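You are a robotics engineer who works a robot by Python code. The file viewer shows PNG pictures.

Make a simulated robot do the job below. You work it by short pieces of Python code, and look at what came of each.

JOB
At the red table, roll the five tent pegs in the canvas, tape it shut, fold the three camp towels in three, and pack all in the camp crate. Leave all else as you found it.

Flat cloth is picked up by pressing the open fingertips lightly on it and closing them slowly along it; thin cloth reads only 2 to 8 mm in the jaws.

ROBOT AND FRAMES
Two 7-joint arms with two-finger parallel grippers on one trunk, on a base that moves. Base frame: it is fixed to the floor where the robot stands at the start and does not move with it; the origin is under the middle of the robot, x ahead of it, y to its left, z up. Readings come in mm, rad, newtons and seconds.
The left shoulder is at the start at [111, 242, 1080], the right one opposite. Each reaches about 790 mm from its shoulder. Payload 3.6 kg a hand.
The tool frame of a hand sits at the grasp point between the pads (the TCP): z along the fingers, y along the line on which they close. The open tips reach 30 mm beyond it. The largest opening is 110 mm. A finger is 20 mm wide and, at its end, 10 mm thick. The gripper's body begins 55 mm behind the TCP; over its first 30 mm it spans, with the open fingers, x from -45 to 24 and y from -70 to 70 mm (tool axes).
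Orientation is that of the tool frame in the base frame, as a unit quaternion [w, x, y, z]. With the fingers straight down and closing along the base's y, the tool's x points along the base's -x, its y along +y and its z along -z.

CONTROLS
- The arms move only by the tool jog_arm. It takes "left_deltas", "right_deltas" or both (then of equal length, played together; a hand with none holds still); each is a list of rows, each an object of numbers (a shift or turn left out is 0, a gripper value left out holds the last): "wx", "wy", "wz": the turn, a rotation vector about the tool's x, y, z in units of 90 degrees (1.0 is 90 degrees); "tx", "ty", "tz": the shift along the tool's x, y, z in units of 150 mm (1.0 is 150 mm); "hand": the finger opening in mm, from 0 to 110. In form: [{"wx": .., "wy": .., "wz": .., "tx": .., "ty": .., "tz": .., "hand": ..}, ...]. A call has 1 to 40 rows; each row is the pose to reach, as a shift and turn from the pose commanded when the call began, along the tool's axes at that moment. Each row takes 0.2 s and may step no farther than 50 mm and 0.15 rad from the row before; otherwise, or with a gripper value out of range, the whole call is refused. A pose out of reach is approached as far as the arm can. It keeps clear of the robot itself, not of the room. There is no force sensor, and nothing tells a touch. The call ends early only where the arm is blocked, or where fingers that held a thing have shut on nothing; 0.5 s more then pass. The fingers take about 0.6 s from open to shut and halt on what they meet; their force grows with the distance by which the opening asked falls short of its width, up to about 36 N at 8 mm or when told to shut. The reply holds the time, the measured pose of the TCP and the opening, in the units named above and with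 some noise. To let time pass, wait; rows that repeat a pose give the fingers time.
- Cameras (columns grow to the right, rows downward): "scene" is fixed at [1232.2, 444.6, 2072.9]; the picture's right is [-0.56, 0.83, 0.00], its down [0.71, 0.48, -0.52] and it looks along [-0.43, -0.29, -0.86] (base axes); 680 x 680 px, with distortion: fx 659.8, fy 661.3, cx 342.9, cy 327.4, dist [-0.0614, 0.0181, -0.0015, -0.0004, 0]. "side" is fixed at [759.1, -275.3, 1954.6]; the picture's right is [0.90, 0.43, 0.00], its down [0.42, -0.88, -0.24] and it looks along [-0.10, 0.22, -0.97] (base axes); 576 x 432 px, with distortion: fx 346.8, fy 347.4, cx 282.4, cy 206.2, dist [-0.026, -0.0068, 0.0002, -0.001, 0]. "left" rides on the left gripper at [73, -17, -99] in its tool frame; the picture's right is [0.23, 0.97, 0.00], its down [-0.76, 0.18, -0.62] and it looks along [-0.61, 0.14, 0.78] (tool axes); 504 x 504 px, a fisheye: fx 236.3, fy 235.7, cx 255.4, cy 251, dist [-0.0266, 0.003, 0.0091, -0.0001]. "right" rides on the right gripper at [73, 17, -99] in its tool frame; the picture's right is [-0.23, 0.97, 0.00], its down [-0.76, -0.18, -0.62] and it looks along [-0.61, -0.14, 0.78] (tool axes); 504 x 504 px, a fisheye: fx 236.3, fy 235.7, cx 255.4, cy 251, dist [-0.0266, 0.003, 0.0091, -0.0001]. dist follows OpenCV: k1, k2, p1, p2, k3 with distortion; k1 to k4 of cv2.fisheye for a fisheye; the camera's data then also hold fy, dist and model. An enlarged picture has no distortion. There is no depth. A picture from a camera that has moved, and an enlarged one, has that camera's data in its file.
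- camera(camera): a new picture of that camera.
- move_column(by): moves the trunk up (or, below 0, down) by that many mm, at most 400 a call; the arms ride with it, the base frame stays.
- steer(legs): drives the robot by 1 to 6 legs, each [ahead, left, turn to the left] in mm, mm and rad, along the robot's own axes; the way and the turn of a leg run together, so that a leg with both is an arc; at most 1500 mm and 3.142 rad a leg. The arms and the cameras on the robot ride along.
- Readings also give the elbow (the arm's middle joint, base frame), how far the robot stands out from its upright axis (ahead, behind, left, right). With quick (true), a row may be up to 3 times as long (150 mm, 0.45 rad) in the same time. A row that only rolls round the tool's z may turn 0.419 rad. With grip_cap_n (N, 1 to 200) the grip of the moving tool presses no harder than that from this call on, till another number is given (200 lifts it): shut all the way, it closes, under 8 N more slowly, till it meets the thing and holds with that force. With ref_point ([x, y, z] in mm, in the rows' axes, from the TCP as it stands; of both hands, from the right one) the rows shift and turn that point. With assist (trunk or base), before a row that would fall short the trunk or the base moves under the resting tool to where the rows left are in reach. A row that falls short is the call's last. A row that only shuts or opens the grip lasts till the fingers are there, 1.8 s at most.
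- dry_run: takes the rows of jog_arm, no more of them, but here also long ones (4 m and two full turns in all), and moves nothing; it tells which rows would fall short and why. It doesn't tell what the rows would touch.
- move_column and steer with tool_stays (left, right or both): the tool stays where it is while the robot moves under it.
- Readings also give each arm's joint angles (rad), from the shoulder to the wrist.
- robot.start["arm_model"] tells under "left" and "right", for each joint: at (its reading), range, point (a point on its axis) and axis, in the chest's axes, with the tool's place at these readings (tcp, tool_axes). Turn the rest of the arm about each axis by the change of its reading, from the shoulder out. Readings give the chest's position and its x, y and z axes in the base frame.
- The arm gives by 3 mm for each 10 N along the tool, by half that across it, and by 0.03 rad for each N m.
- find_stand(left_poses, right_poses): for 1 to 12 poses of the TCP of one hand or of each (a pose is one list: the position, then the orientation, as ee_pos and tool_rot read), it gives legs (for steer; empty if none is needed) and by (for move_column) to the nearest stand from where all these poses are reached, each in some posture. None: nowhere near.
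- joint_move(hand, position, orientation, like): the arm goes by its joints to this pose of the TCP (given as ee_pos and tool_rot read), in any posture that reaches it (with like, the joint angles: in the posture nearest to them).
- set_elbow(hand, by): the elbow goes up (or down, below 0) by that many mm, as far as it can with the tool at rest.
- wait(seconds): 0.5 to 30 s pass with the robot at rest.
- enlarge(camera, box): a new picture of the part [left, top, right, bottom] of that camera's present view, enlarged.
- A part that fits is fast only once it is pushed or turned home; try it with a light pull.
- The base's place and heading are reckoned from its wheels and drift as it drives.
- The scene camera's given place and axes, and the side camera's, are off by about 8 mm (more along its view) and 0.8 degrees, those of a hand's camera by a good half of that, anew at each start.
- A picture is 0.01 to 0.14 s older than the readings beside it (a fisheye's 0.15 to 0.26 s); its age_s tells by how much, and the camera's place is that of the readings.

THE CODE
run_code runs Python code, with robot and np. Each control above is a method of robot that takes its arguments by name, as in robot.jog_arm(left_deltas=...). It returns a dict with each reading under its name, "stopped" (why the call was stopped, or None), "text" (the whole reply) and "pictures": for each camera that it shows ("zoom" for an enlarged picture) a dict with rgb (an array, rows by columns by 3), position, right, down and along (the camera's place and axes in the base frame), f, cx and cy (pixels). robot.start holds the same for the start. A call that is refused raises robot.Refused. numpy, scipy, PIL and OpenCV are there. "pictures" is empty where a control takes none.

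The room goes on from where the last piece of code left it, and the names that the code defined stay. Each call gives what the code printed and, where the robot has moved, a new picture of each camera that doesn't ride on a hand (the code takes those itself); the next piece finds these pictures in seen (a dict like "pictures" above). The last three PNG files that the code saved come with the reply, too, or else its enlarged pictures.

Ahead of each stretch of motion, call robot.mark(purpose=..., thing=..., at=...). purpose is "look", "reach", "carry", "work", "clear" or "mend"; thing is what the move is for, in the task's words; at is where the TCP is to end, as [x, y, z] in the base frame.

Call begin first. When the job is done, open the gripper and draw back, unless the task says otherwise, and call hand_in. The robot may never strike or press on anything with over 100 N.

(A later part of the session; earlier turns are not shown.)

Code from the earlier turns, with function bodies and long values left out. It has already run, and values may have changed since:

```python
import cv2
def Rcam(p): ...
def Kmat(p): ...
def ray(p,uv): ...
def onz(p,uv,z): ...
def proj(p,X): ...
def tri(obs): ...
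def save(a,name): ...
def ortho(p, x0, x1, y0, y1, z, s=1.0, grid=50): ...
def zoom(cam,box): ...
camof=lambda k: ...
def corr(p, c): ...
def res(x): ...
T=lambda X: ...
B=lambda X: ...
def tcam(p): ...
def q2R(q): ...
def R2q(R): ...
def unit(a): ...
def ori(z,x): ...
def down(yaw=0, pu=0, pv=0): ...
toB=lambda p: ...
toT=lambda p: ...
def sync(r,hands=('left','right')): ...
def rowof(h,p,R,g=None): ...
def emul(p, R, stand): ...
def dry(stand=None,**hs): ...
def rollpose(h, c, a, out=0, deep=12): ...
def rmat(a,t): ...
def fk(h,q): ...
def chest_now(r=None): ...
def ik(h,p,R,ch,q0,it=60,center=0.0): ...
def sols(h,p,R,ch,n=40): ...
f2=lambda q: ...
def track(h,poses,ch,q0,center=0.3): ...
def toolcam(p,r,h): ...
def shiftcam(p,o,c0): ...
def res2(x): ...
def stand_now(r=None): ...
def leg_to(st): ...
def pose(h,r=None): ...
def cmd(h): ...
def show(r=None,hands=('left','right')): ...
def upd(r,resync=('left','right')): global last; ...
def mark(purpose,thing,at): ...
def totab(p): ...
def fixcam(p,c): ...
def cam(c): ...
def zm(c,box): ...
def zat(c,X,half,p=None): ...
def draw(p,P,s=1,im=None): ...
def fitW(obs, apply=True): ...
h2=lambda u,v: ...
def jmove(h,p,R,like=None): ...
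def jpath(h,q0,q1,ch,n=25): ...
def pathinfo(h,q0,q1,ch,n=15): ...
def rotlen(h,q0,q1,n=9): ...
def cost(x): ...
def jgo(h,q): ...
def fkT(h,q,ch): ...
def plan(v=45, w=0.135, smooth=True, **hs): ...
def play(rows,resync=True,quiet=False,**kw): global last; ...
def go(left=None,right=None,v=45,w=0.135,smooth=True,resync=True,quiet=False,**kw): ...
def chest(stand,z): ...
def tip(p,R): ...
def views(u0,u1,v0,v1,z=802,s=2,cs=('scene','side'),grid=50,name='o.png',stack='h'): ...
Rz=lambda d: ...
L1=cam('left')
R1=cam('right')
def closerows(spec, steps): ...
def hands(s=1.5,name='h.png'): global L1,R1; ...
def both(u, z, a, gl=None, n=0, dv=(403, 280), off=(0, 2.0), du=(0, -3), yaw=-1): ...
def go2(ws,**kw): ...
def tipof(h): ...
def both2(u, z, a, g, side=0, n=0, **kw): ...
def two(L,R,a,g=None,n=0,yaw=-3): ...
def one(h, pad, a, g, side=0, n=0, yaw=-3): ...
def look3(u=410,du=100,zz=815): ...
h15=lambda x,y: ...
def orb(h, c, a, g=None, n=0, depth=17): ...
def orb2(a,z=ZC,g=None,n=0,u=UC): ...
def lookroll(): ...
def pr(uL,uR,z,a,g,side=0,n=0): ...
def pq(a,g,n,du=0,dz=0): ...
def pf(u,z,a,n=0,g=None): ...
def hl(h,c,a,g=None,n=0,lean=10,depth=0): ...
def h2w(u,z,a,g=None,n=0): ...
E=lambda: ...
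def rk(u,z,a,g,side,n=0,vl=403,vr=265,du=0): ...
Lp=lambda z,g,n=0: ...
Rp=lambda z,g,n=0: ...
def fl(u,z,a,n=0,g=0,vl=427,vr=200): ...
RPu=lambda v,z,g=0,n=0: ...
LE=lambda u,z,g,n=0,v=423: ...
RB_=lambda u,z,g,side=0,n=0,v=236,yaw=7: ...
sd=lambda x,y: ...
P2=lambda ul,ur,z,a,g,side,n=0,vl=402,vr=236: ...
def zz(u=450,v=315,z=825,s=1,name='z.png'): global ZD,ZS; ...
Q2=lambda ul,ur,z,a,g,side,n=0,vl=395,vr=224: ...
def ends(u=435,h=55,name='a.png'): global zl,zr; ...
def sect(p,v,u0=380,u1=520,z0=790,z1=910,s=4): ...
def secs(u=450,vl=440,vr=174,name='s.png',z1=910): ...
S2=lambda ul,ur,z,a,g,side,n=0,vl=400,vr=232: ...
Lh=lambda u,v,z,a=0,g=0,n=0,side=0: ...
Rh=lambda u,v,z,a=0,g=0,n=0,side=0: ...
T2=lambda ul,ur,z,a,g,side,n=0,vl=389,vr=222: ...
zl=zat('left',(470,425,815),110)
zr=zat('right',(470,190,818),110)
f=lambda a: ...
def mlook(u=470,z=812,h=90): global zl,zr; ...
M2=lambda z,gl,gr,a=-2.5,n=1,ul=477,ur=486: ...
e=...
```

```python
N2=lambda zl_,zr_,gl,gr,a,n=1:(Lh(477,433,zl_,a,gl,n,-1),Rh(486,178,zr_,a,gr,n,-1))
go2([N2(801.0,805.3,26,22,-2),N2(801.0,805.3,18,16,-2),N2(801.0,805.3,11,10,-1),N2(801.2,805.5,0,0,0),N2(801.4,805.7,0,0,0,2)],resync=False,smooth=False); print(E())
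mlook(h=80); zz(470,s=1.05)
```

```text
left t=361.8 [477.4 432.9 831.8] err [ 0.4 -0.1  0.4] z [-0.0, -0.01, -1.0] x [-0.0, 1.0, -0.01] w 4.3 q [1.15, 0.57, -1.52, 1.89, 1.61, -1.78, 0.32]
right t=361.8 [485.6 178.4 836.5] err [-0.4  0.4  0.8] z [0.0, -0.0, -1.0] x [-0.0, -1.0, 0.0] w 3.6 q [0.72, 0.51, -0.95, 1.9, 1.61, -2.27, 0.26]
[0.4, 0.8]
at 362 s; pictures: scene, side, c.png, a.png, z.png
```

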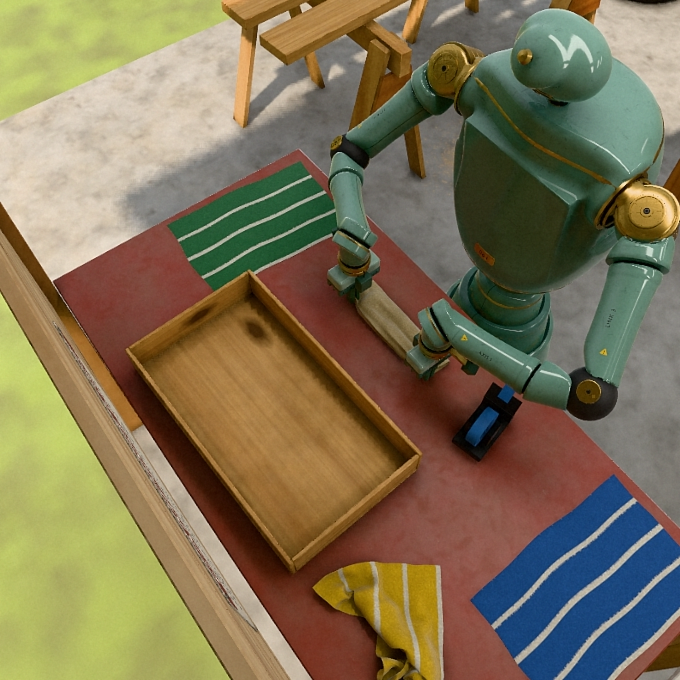

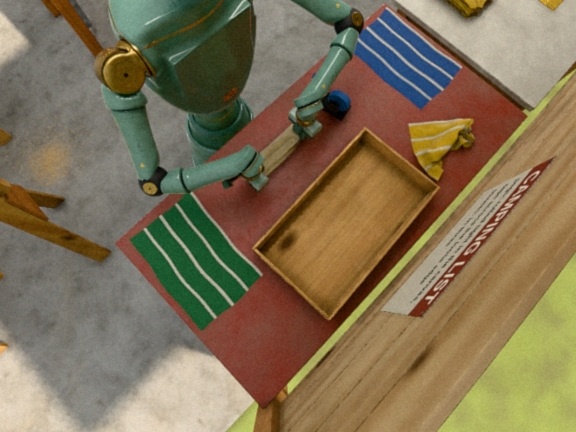

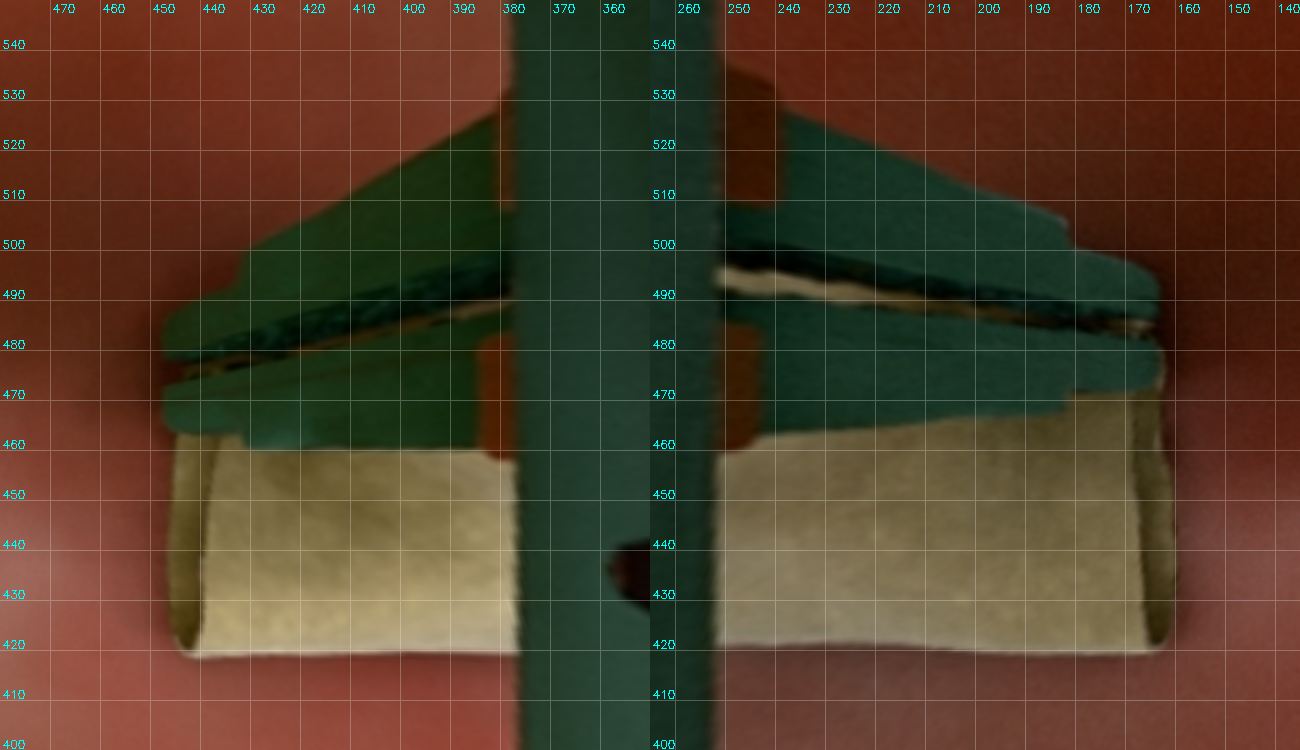

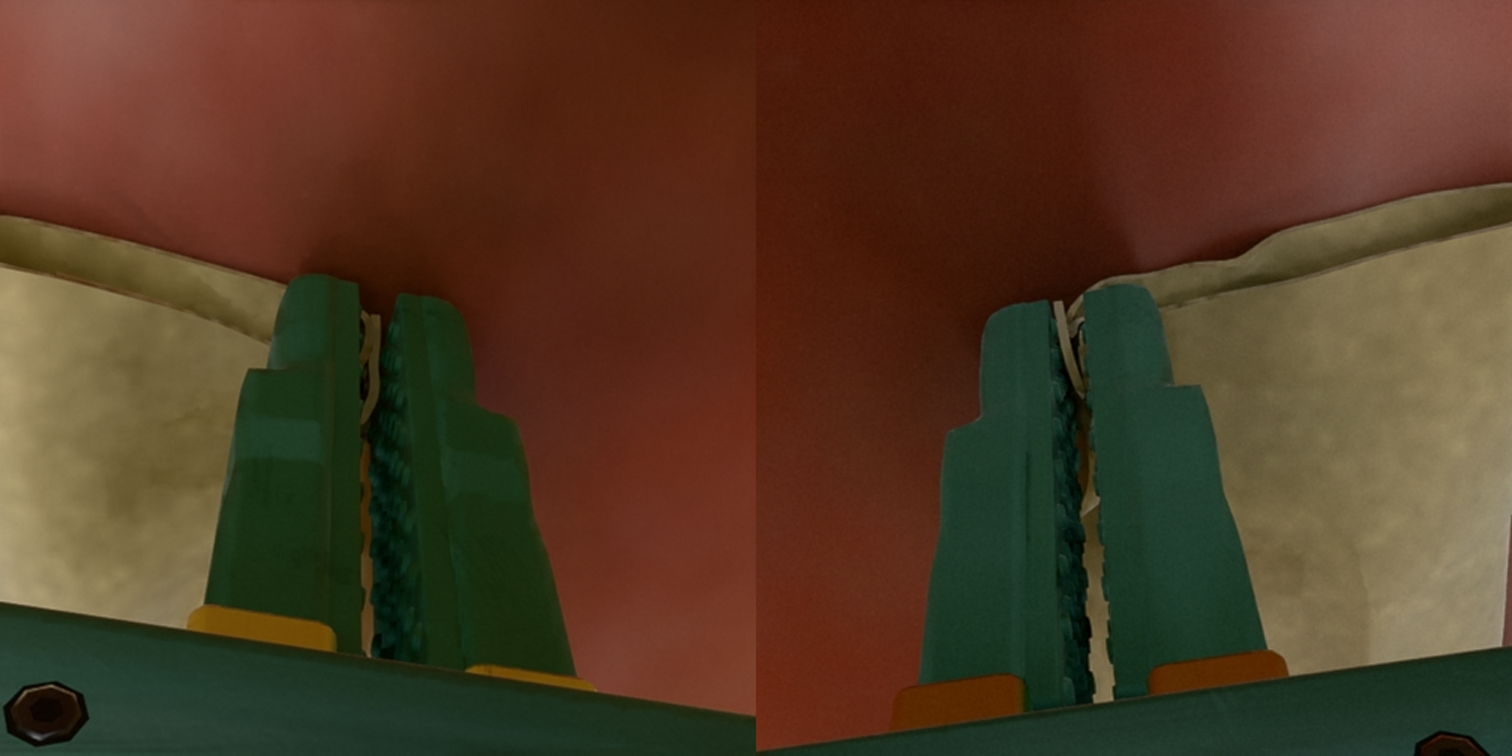

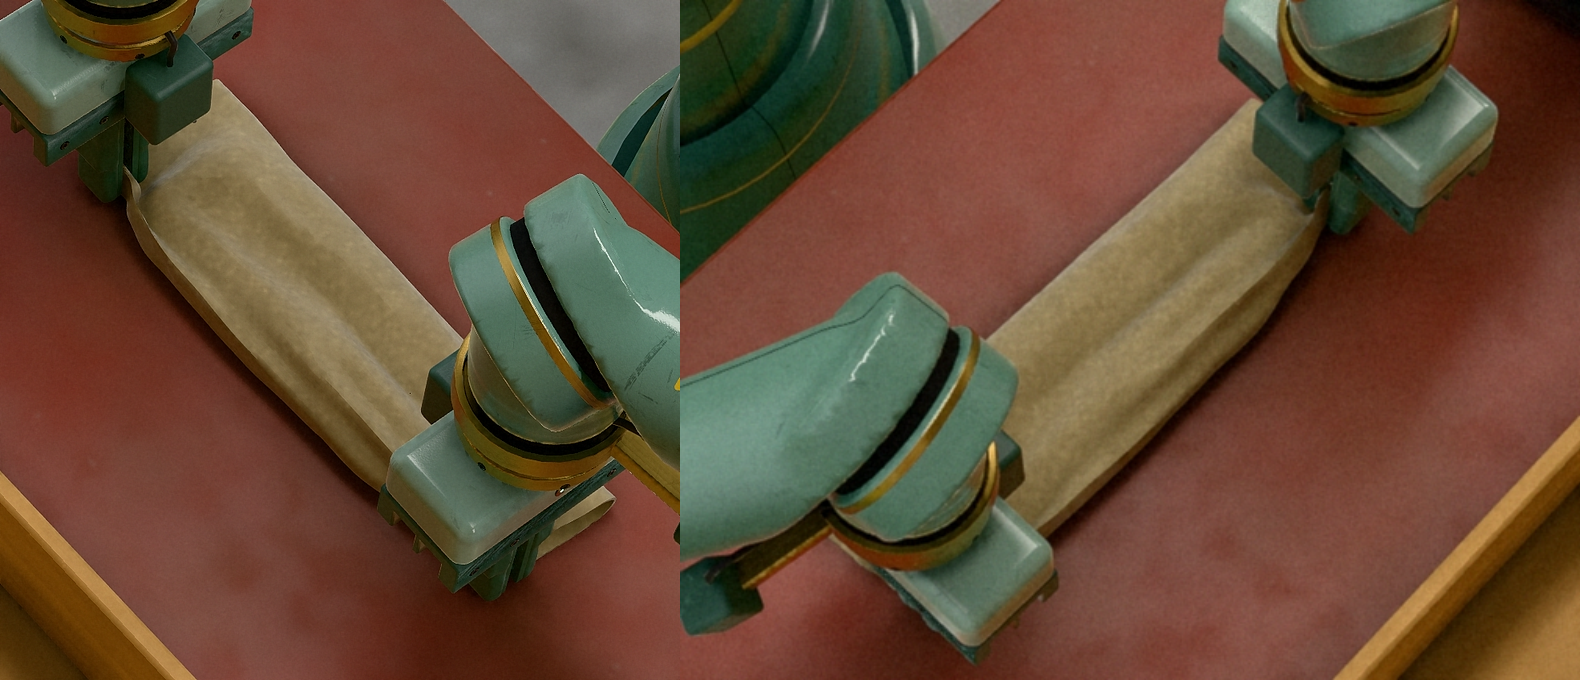

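```python
mark('work','canvas',(474,433,852))
F2=lambda ul,ur,z,a=0,n=1,vl=433,vr=178,g=0:(Lh(ul,vl,z,a,g,n),Rh(ur,vr,z+3.8,a,g,n))
go2([F2(474,482,822,0,2)],resync=False,smooth=False)
mlook(u=460,z=815,h=80); zz(470,s=1.05)
```

```text
left t=362.7 [474.5 432.8 852. ] err [ 0.5 -0.2 -0. ] z [-0.0, -0.0, -1.0] x [-0.0, 1.0, -0.0] w 4.3 q [1.2, 0.59, -1.53, 1.94, 1.67, -1.82, 0.37]
right t=362.7 [481.3 177.8 855.1] err [-0.7 -0.2 -0.7] z [0.0, -0.0, -1.0] x [-0.0, -1.0, 0.0] w 3.6 q [0.76, 0.52, -0.96, 1.95, 1.7, -2.33, 0.35]
at 363 s; pictures: scene, side, c.png, a.png, z.png
```

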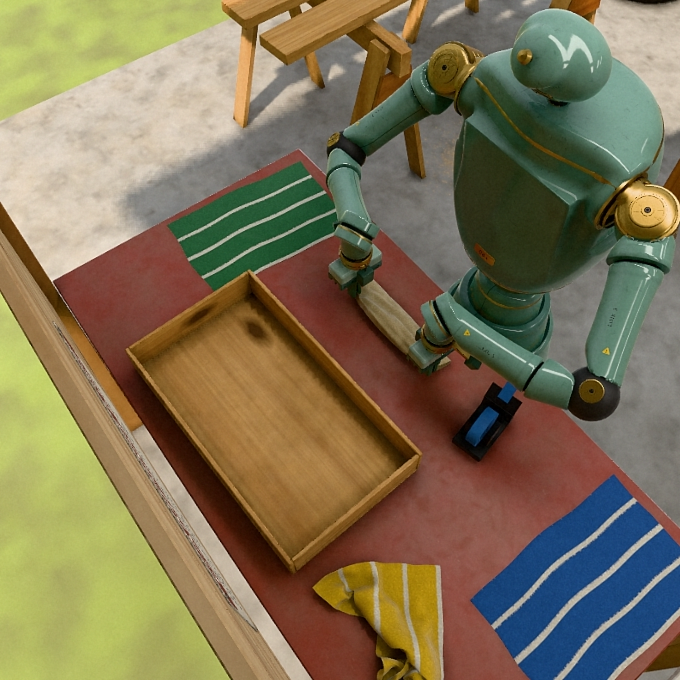

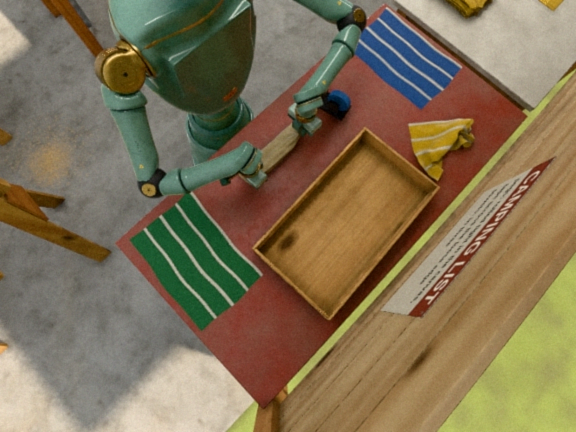

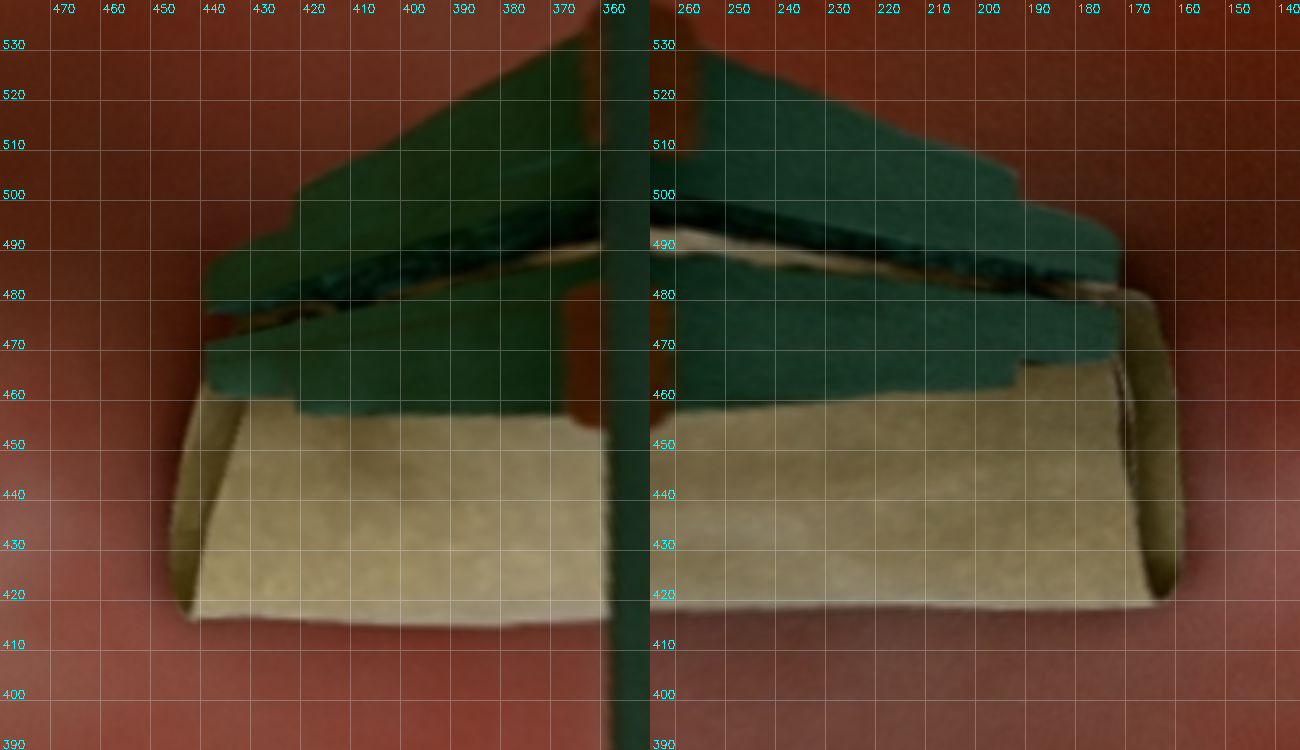

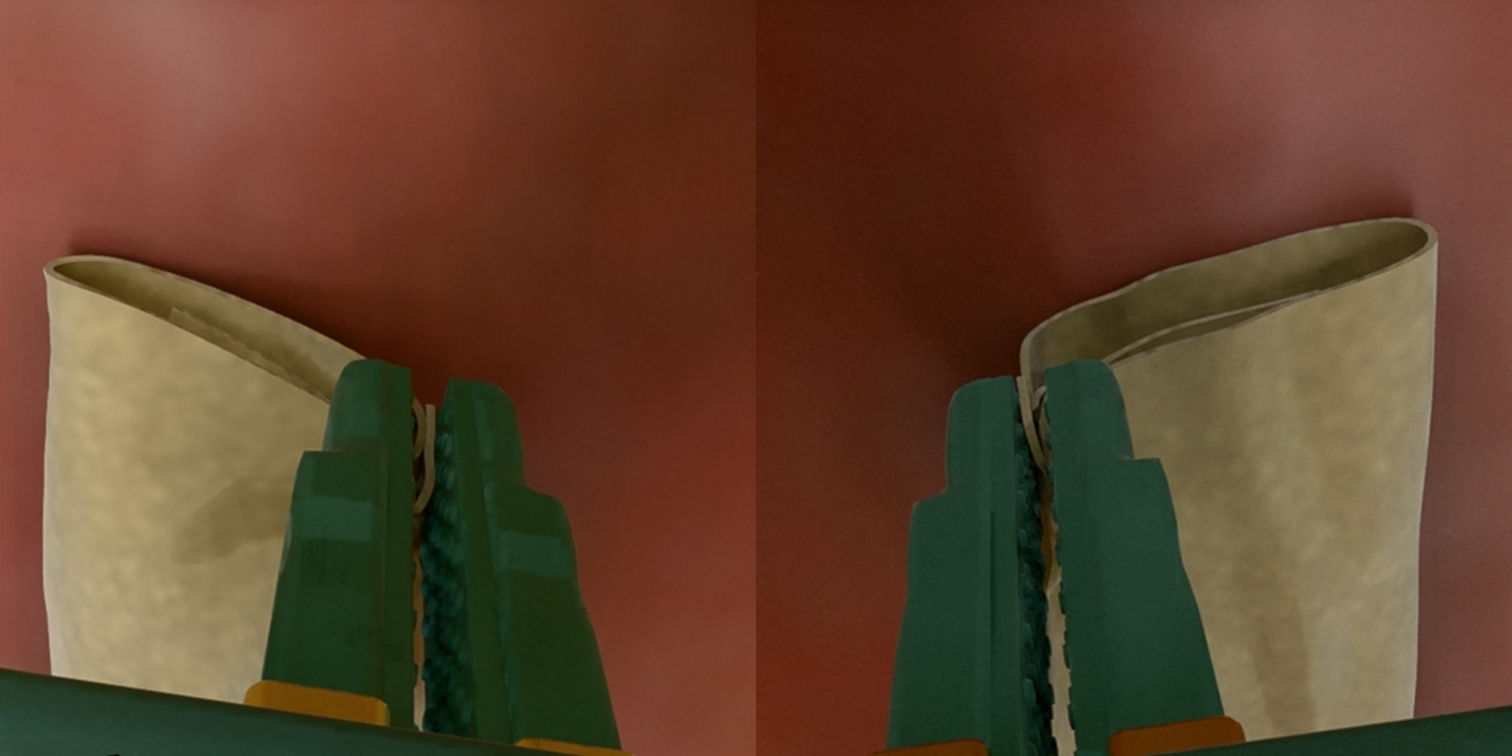

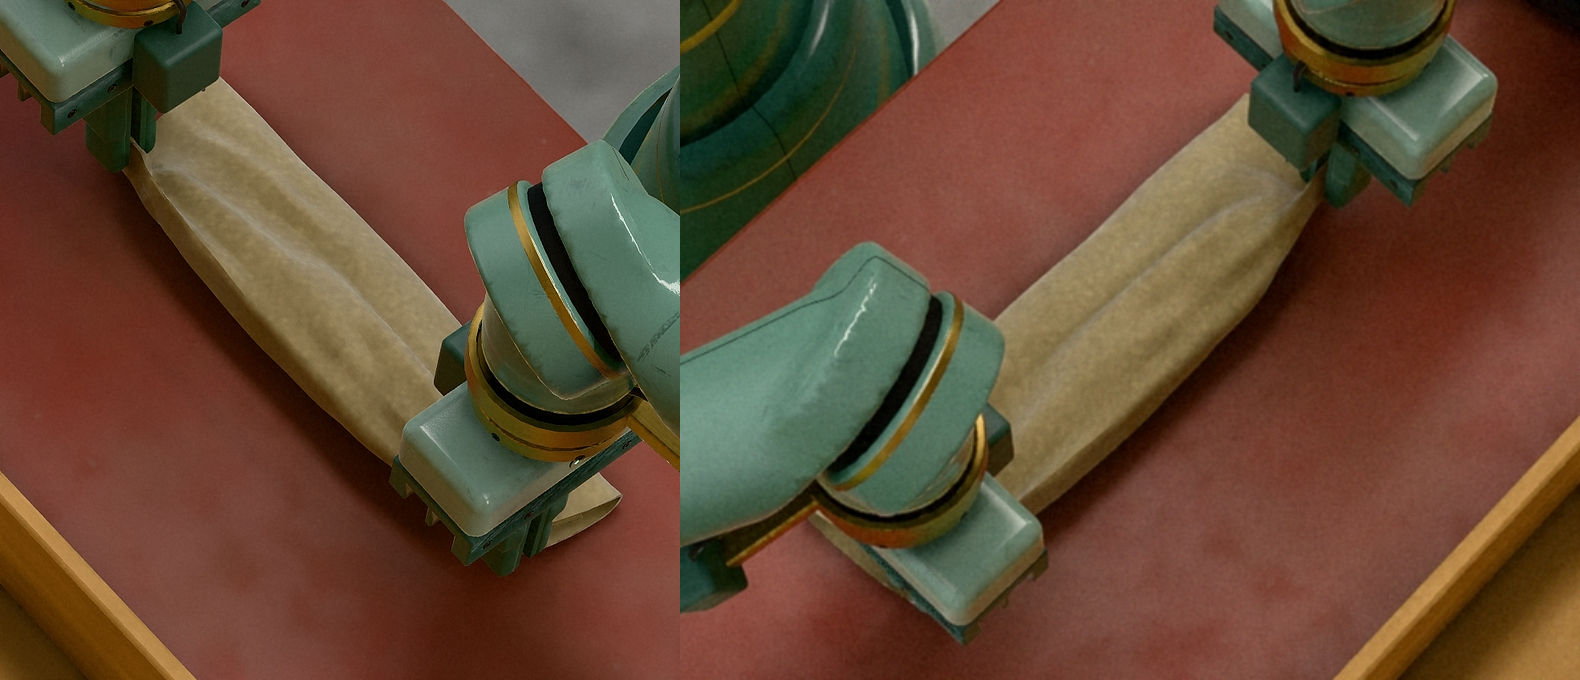

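```python
mark('work','canvas',(448,433,884))
go2([F2(463,468,841,0,2),F2(448,451,854,0,2)],resync=False,smooth=False)
mlook(u=450,z=820,h=80); zz(450,s=1.05)
```

```text
left t=364.0 [448.2 433.3 883.2] err [ 0.2  0.3 -0.8] z [-0.01, -0.0, -1.0] x [-0.0, 1.0, -0.0] w 4.3 q [1.27, 0.62, -1.55, 2.09, 1.75, -1.87, 0.51]
right t=364.0 [450.3 178.1 887.1] err [-0.7  0.1 -0.7] z [0.0, -0.0, -1.0] x [-0.0, -1.0, 0.0] w 3.6 q [0.84, 0.6, -1.04, 2.12, 1.85, -2.38, 0.55]
at 364 s; pictures: scene, side, c.png, a.png, z.png
```

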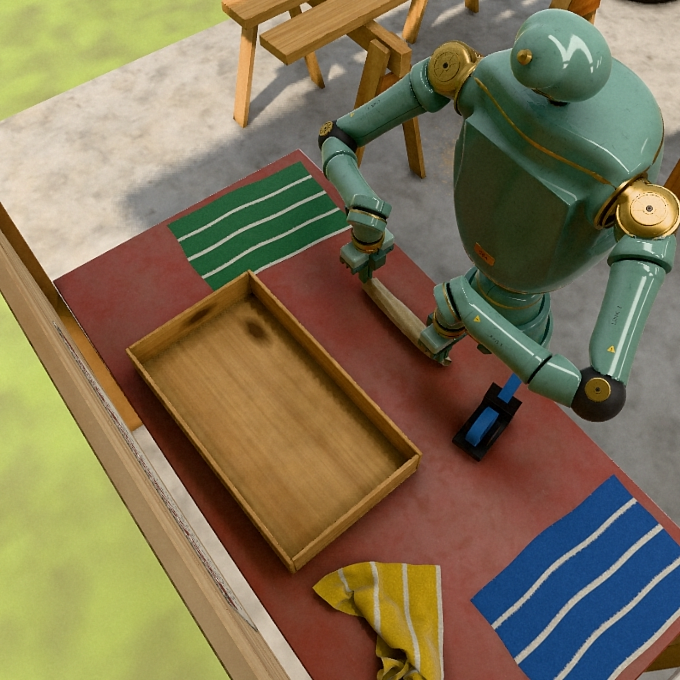

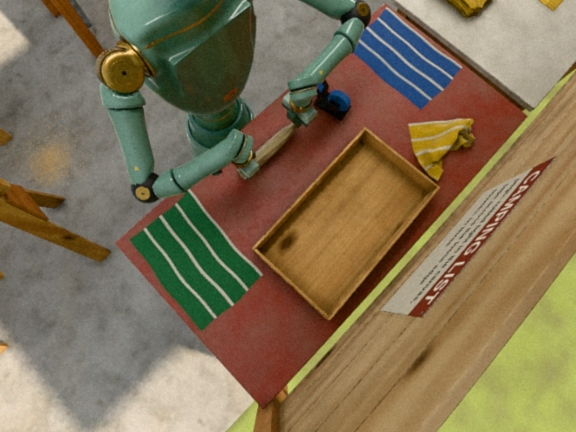

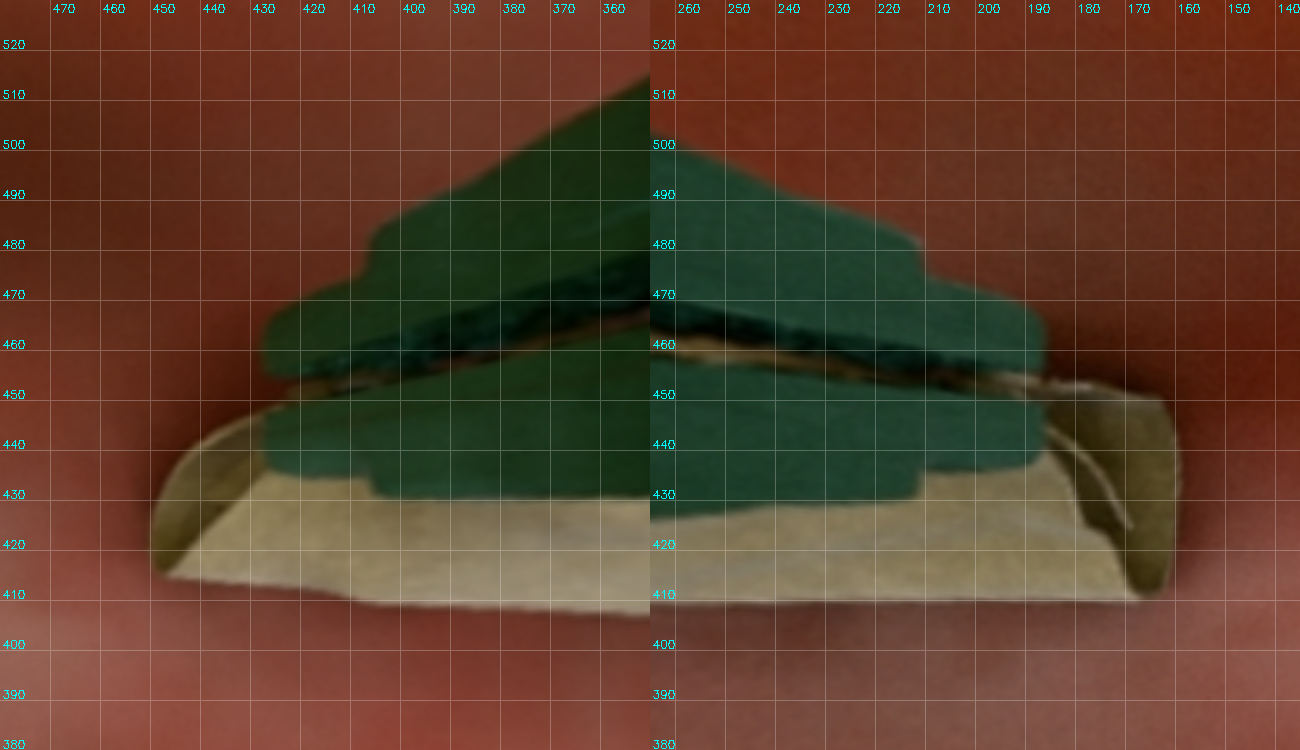

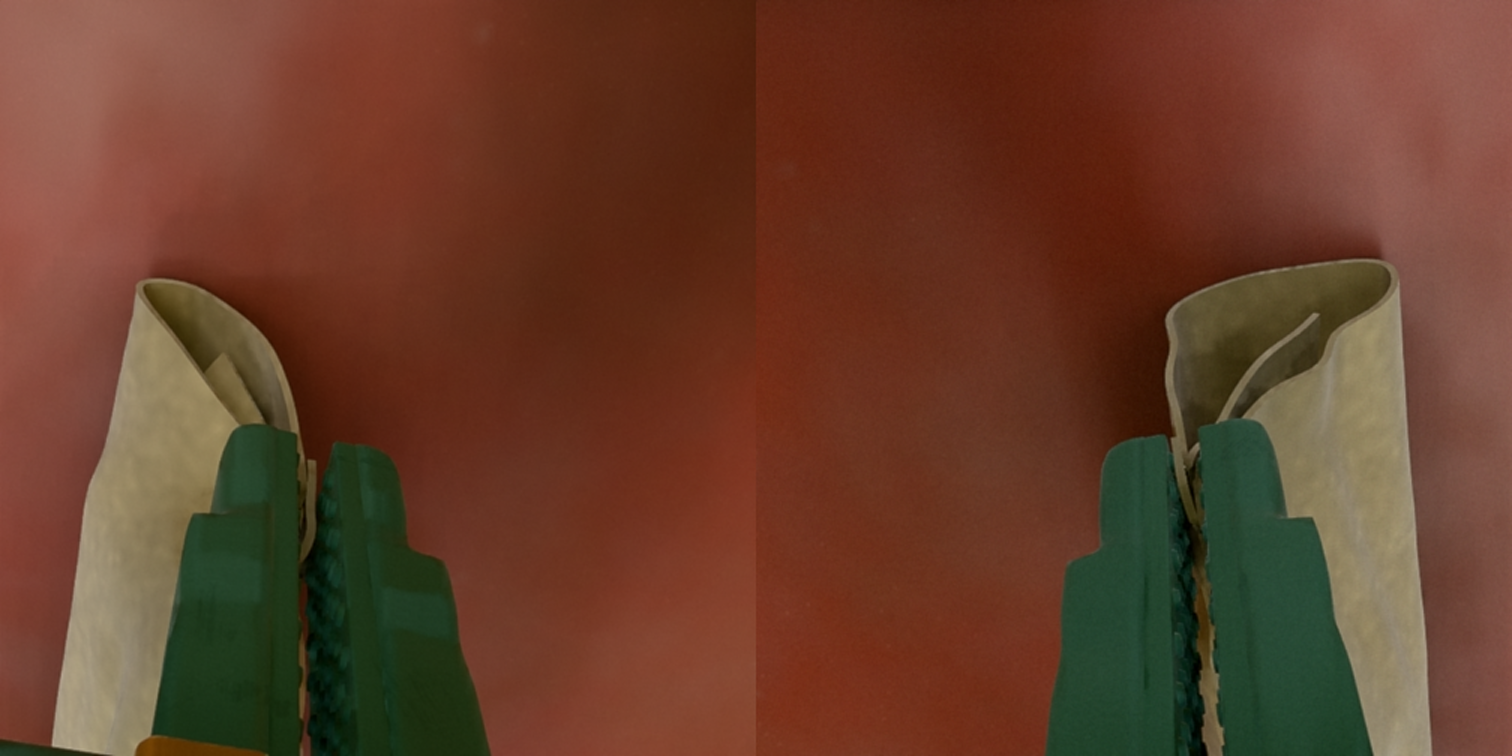

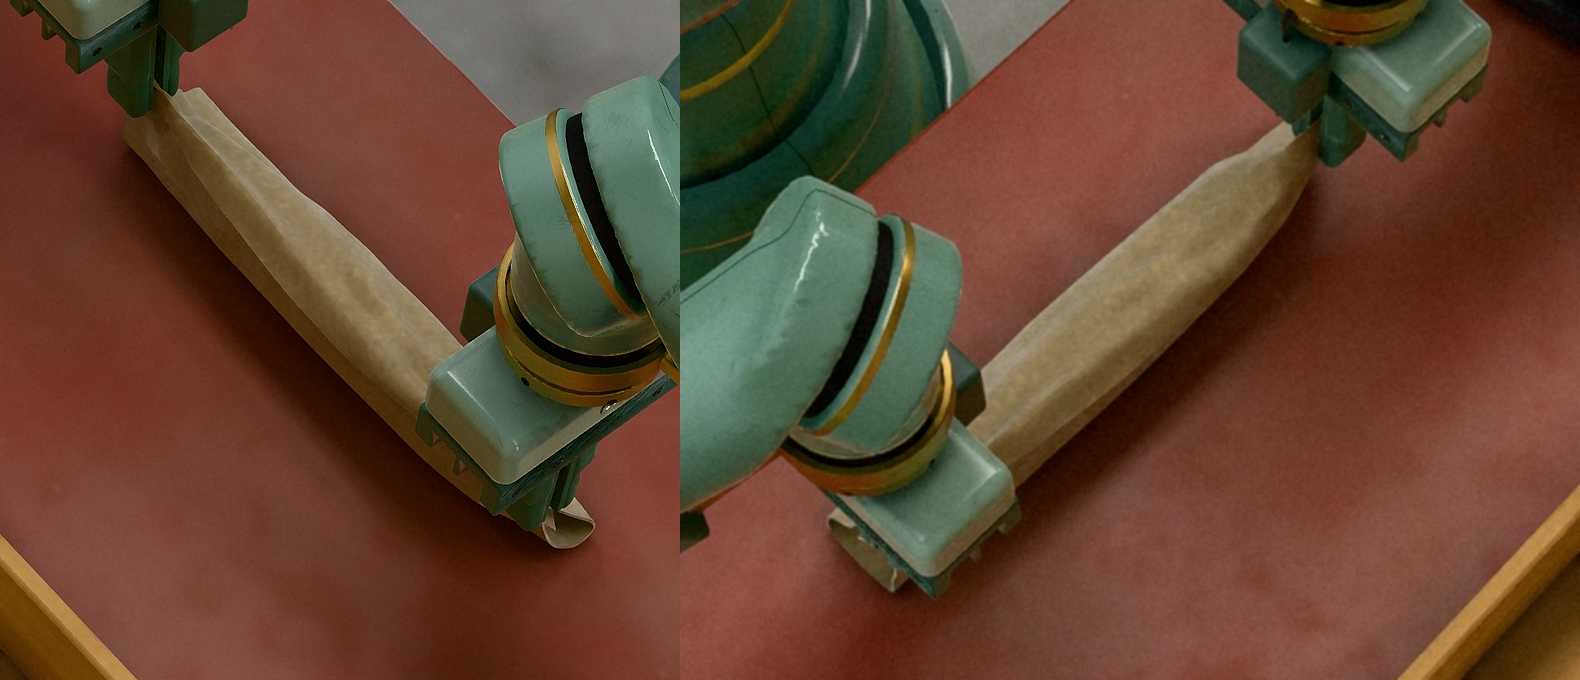

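```python
mark('work','canvas',(484,433,902))
go2([F2(440,441,870,0,2),F2(484,485,873,0,3)],resync=False)
mlook(u=480,z=825,h=80); zz(480,s=1.05); secs(480,vl=440,z1=890)
```

```text
left t=365.7 [484.8 433.1 902.6] err [ 0.8  0.1 -0.4] z [-0.01, -0.0, -1.0] x [-0.0, 1.0, -0.0] w 4.3 q [1.33, 0.59, -1.52, 1.98, 1.84, -1.88, 0.42]
right t=365.7 [484.2 178.7 906.2] err [-0.8  0.7 -0.6] z [0.0, -0.0, -1.0] x [-0.0, -1.0, 0.0] w 3.6 q [0.92, 0.56, -1.02, 2.02, 1.92, -2.4, 0.51]
at 366 s; pictures: scene, side, a.png, z.png, s.png
```

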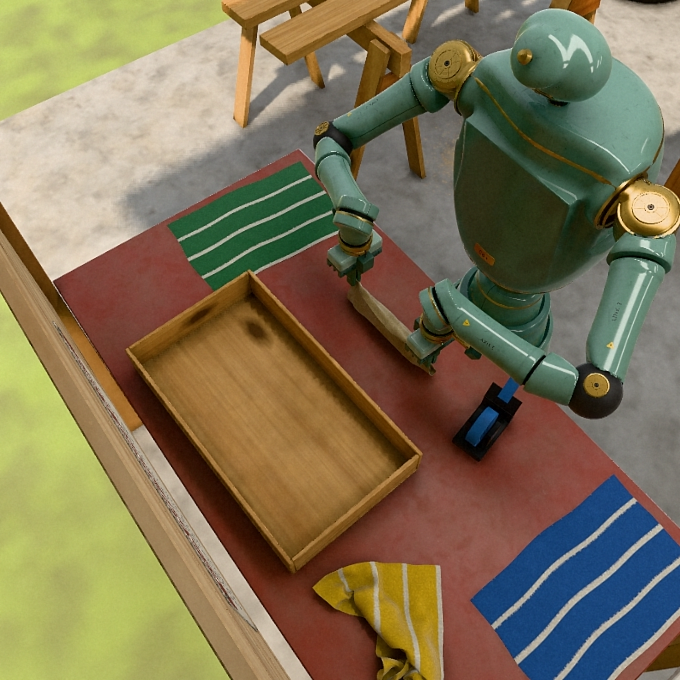

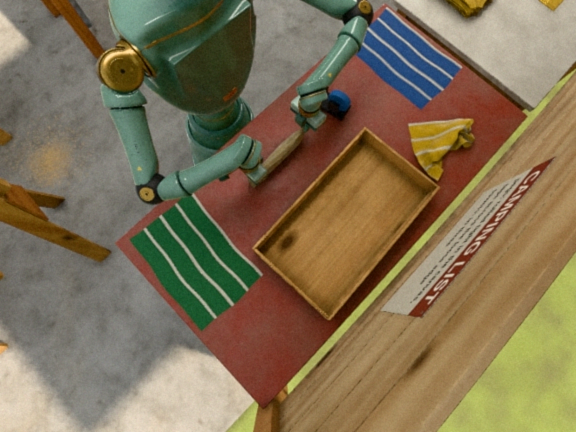

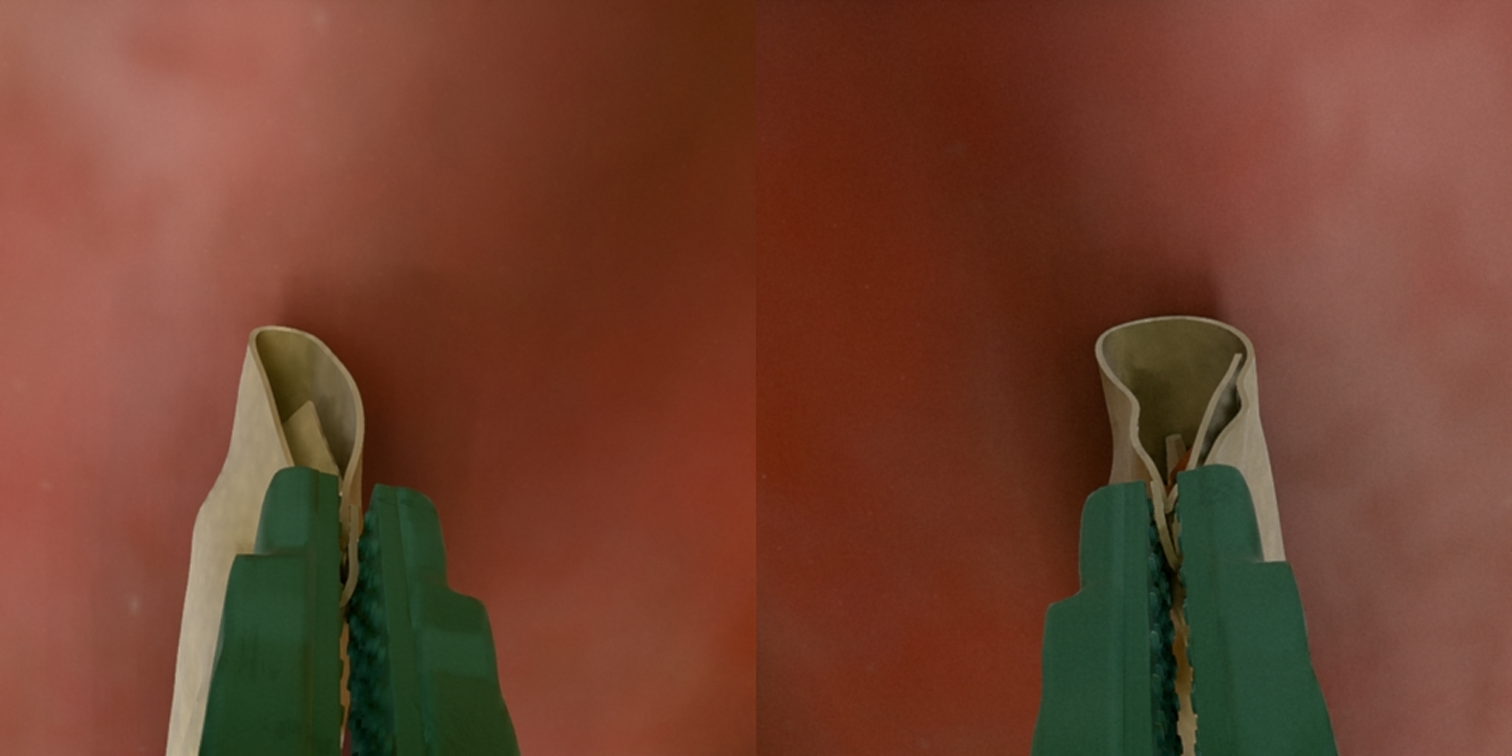

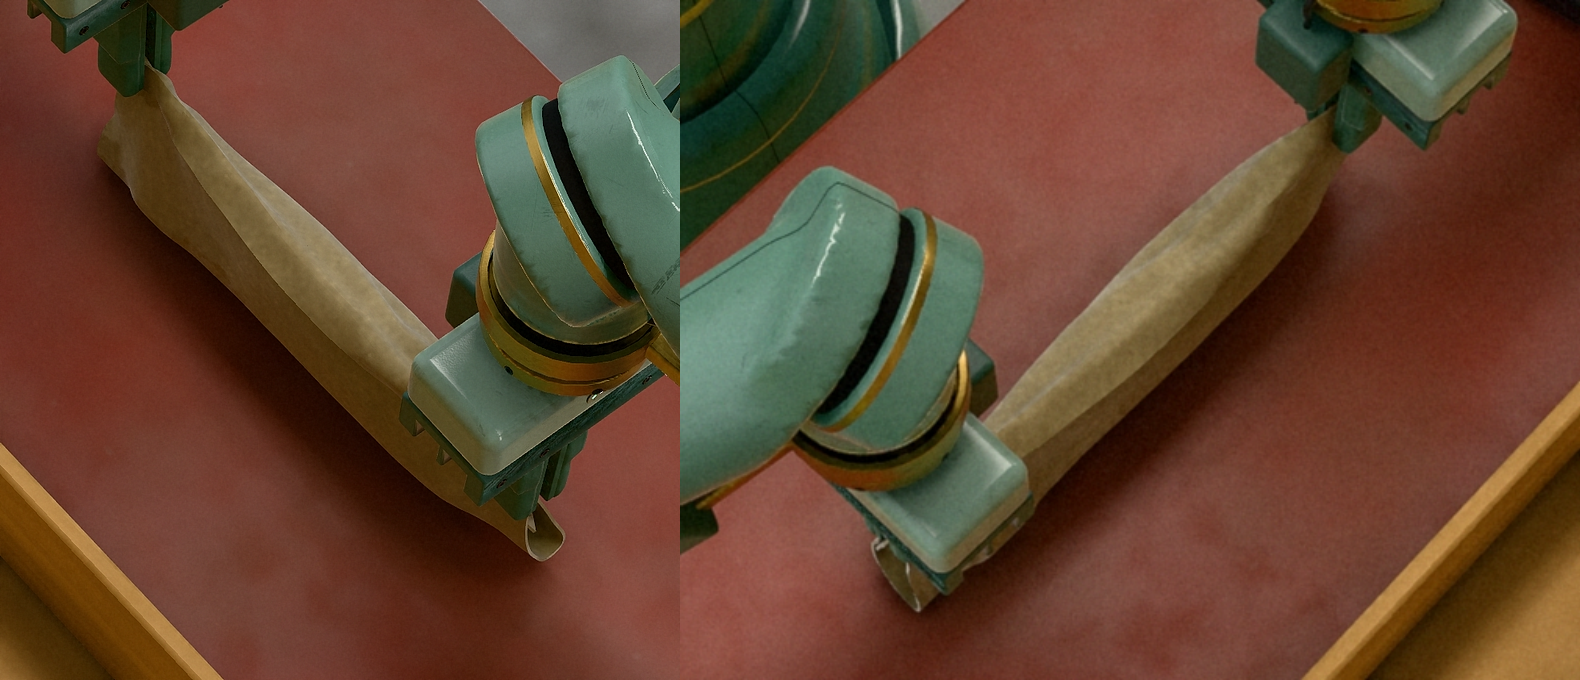

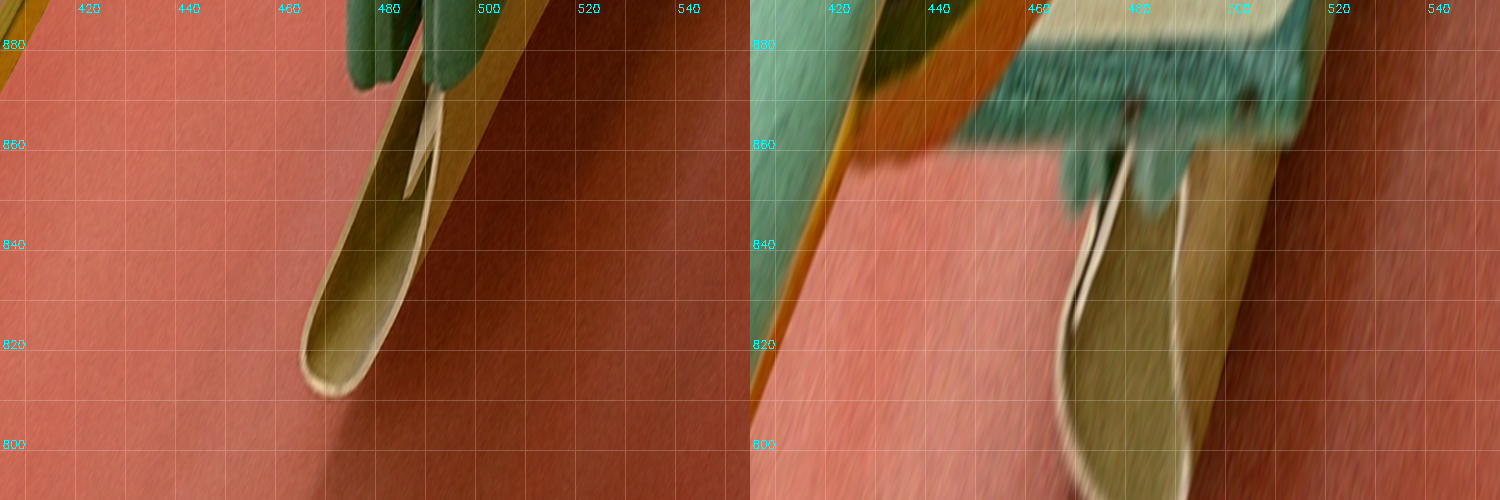

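```python
mark('work','canvas',(408,433,846))
go2([F2(480,481,863,0,1),F2(460,461,854,3,1),F2(438,439,841,8,1),F2(420,421,824,12,1),F2(413,414,816,14,1)],resync=False)
mlook(u=450,z=815,h=80); zz(450,s=1.0); secs(450,vl=440,z1=880)
```

```text
left t=368.4 [406.6 433.4 844.2] err [ 0.9  0.4 -0.9] z [0.24, -0.0, -0.97] x [0.0, 1.0, 0.0] w 4.3 q [1.11, 0.63, -1.67, 2.27, 1.3, -1.92, 0.74]
right t=368.4 [406.  177.9 848.8] err [-0.7 -0.1 -0.1] z [0.24, 0.0, -0.97] x [-0.0, -1.0, -0.0] w 3.6 q [0.52, 0.63, -1.04, 2.32, 1.28, -2.27, 0.46]
at 368 s; pictures: scene, side, a.png, z.png, s.png
```

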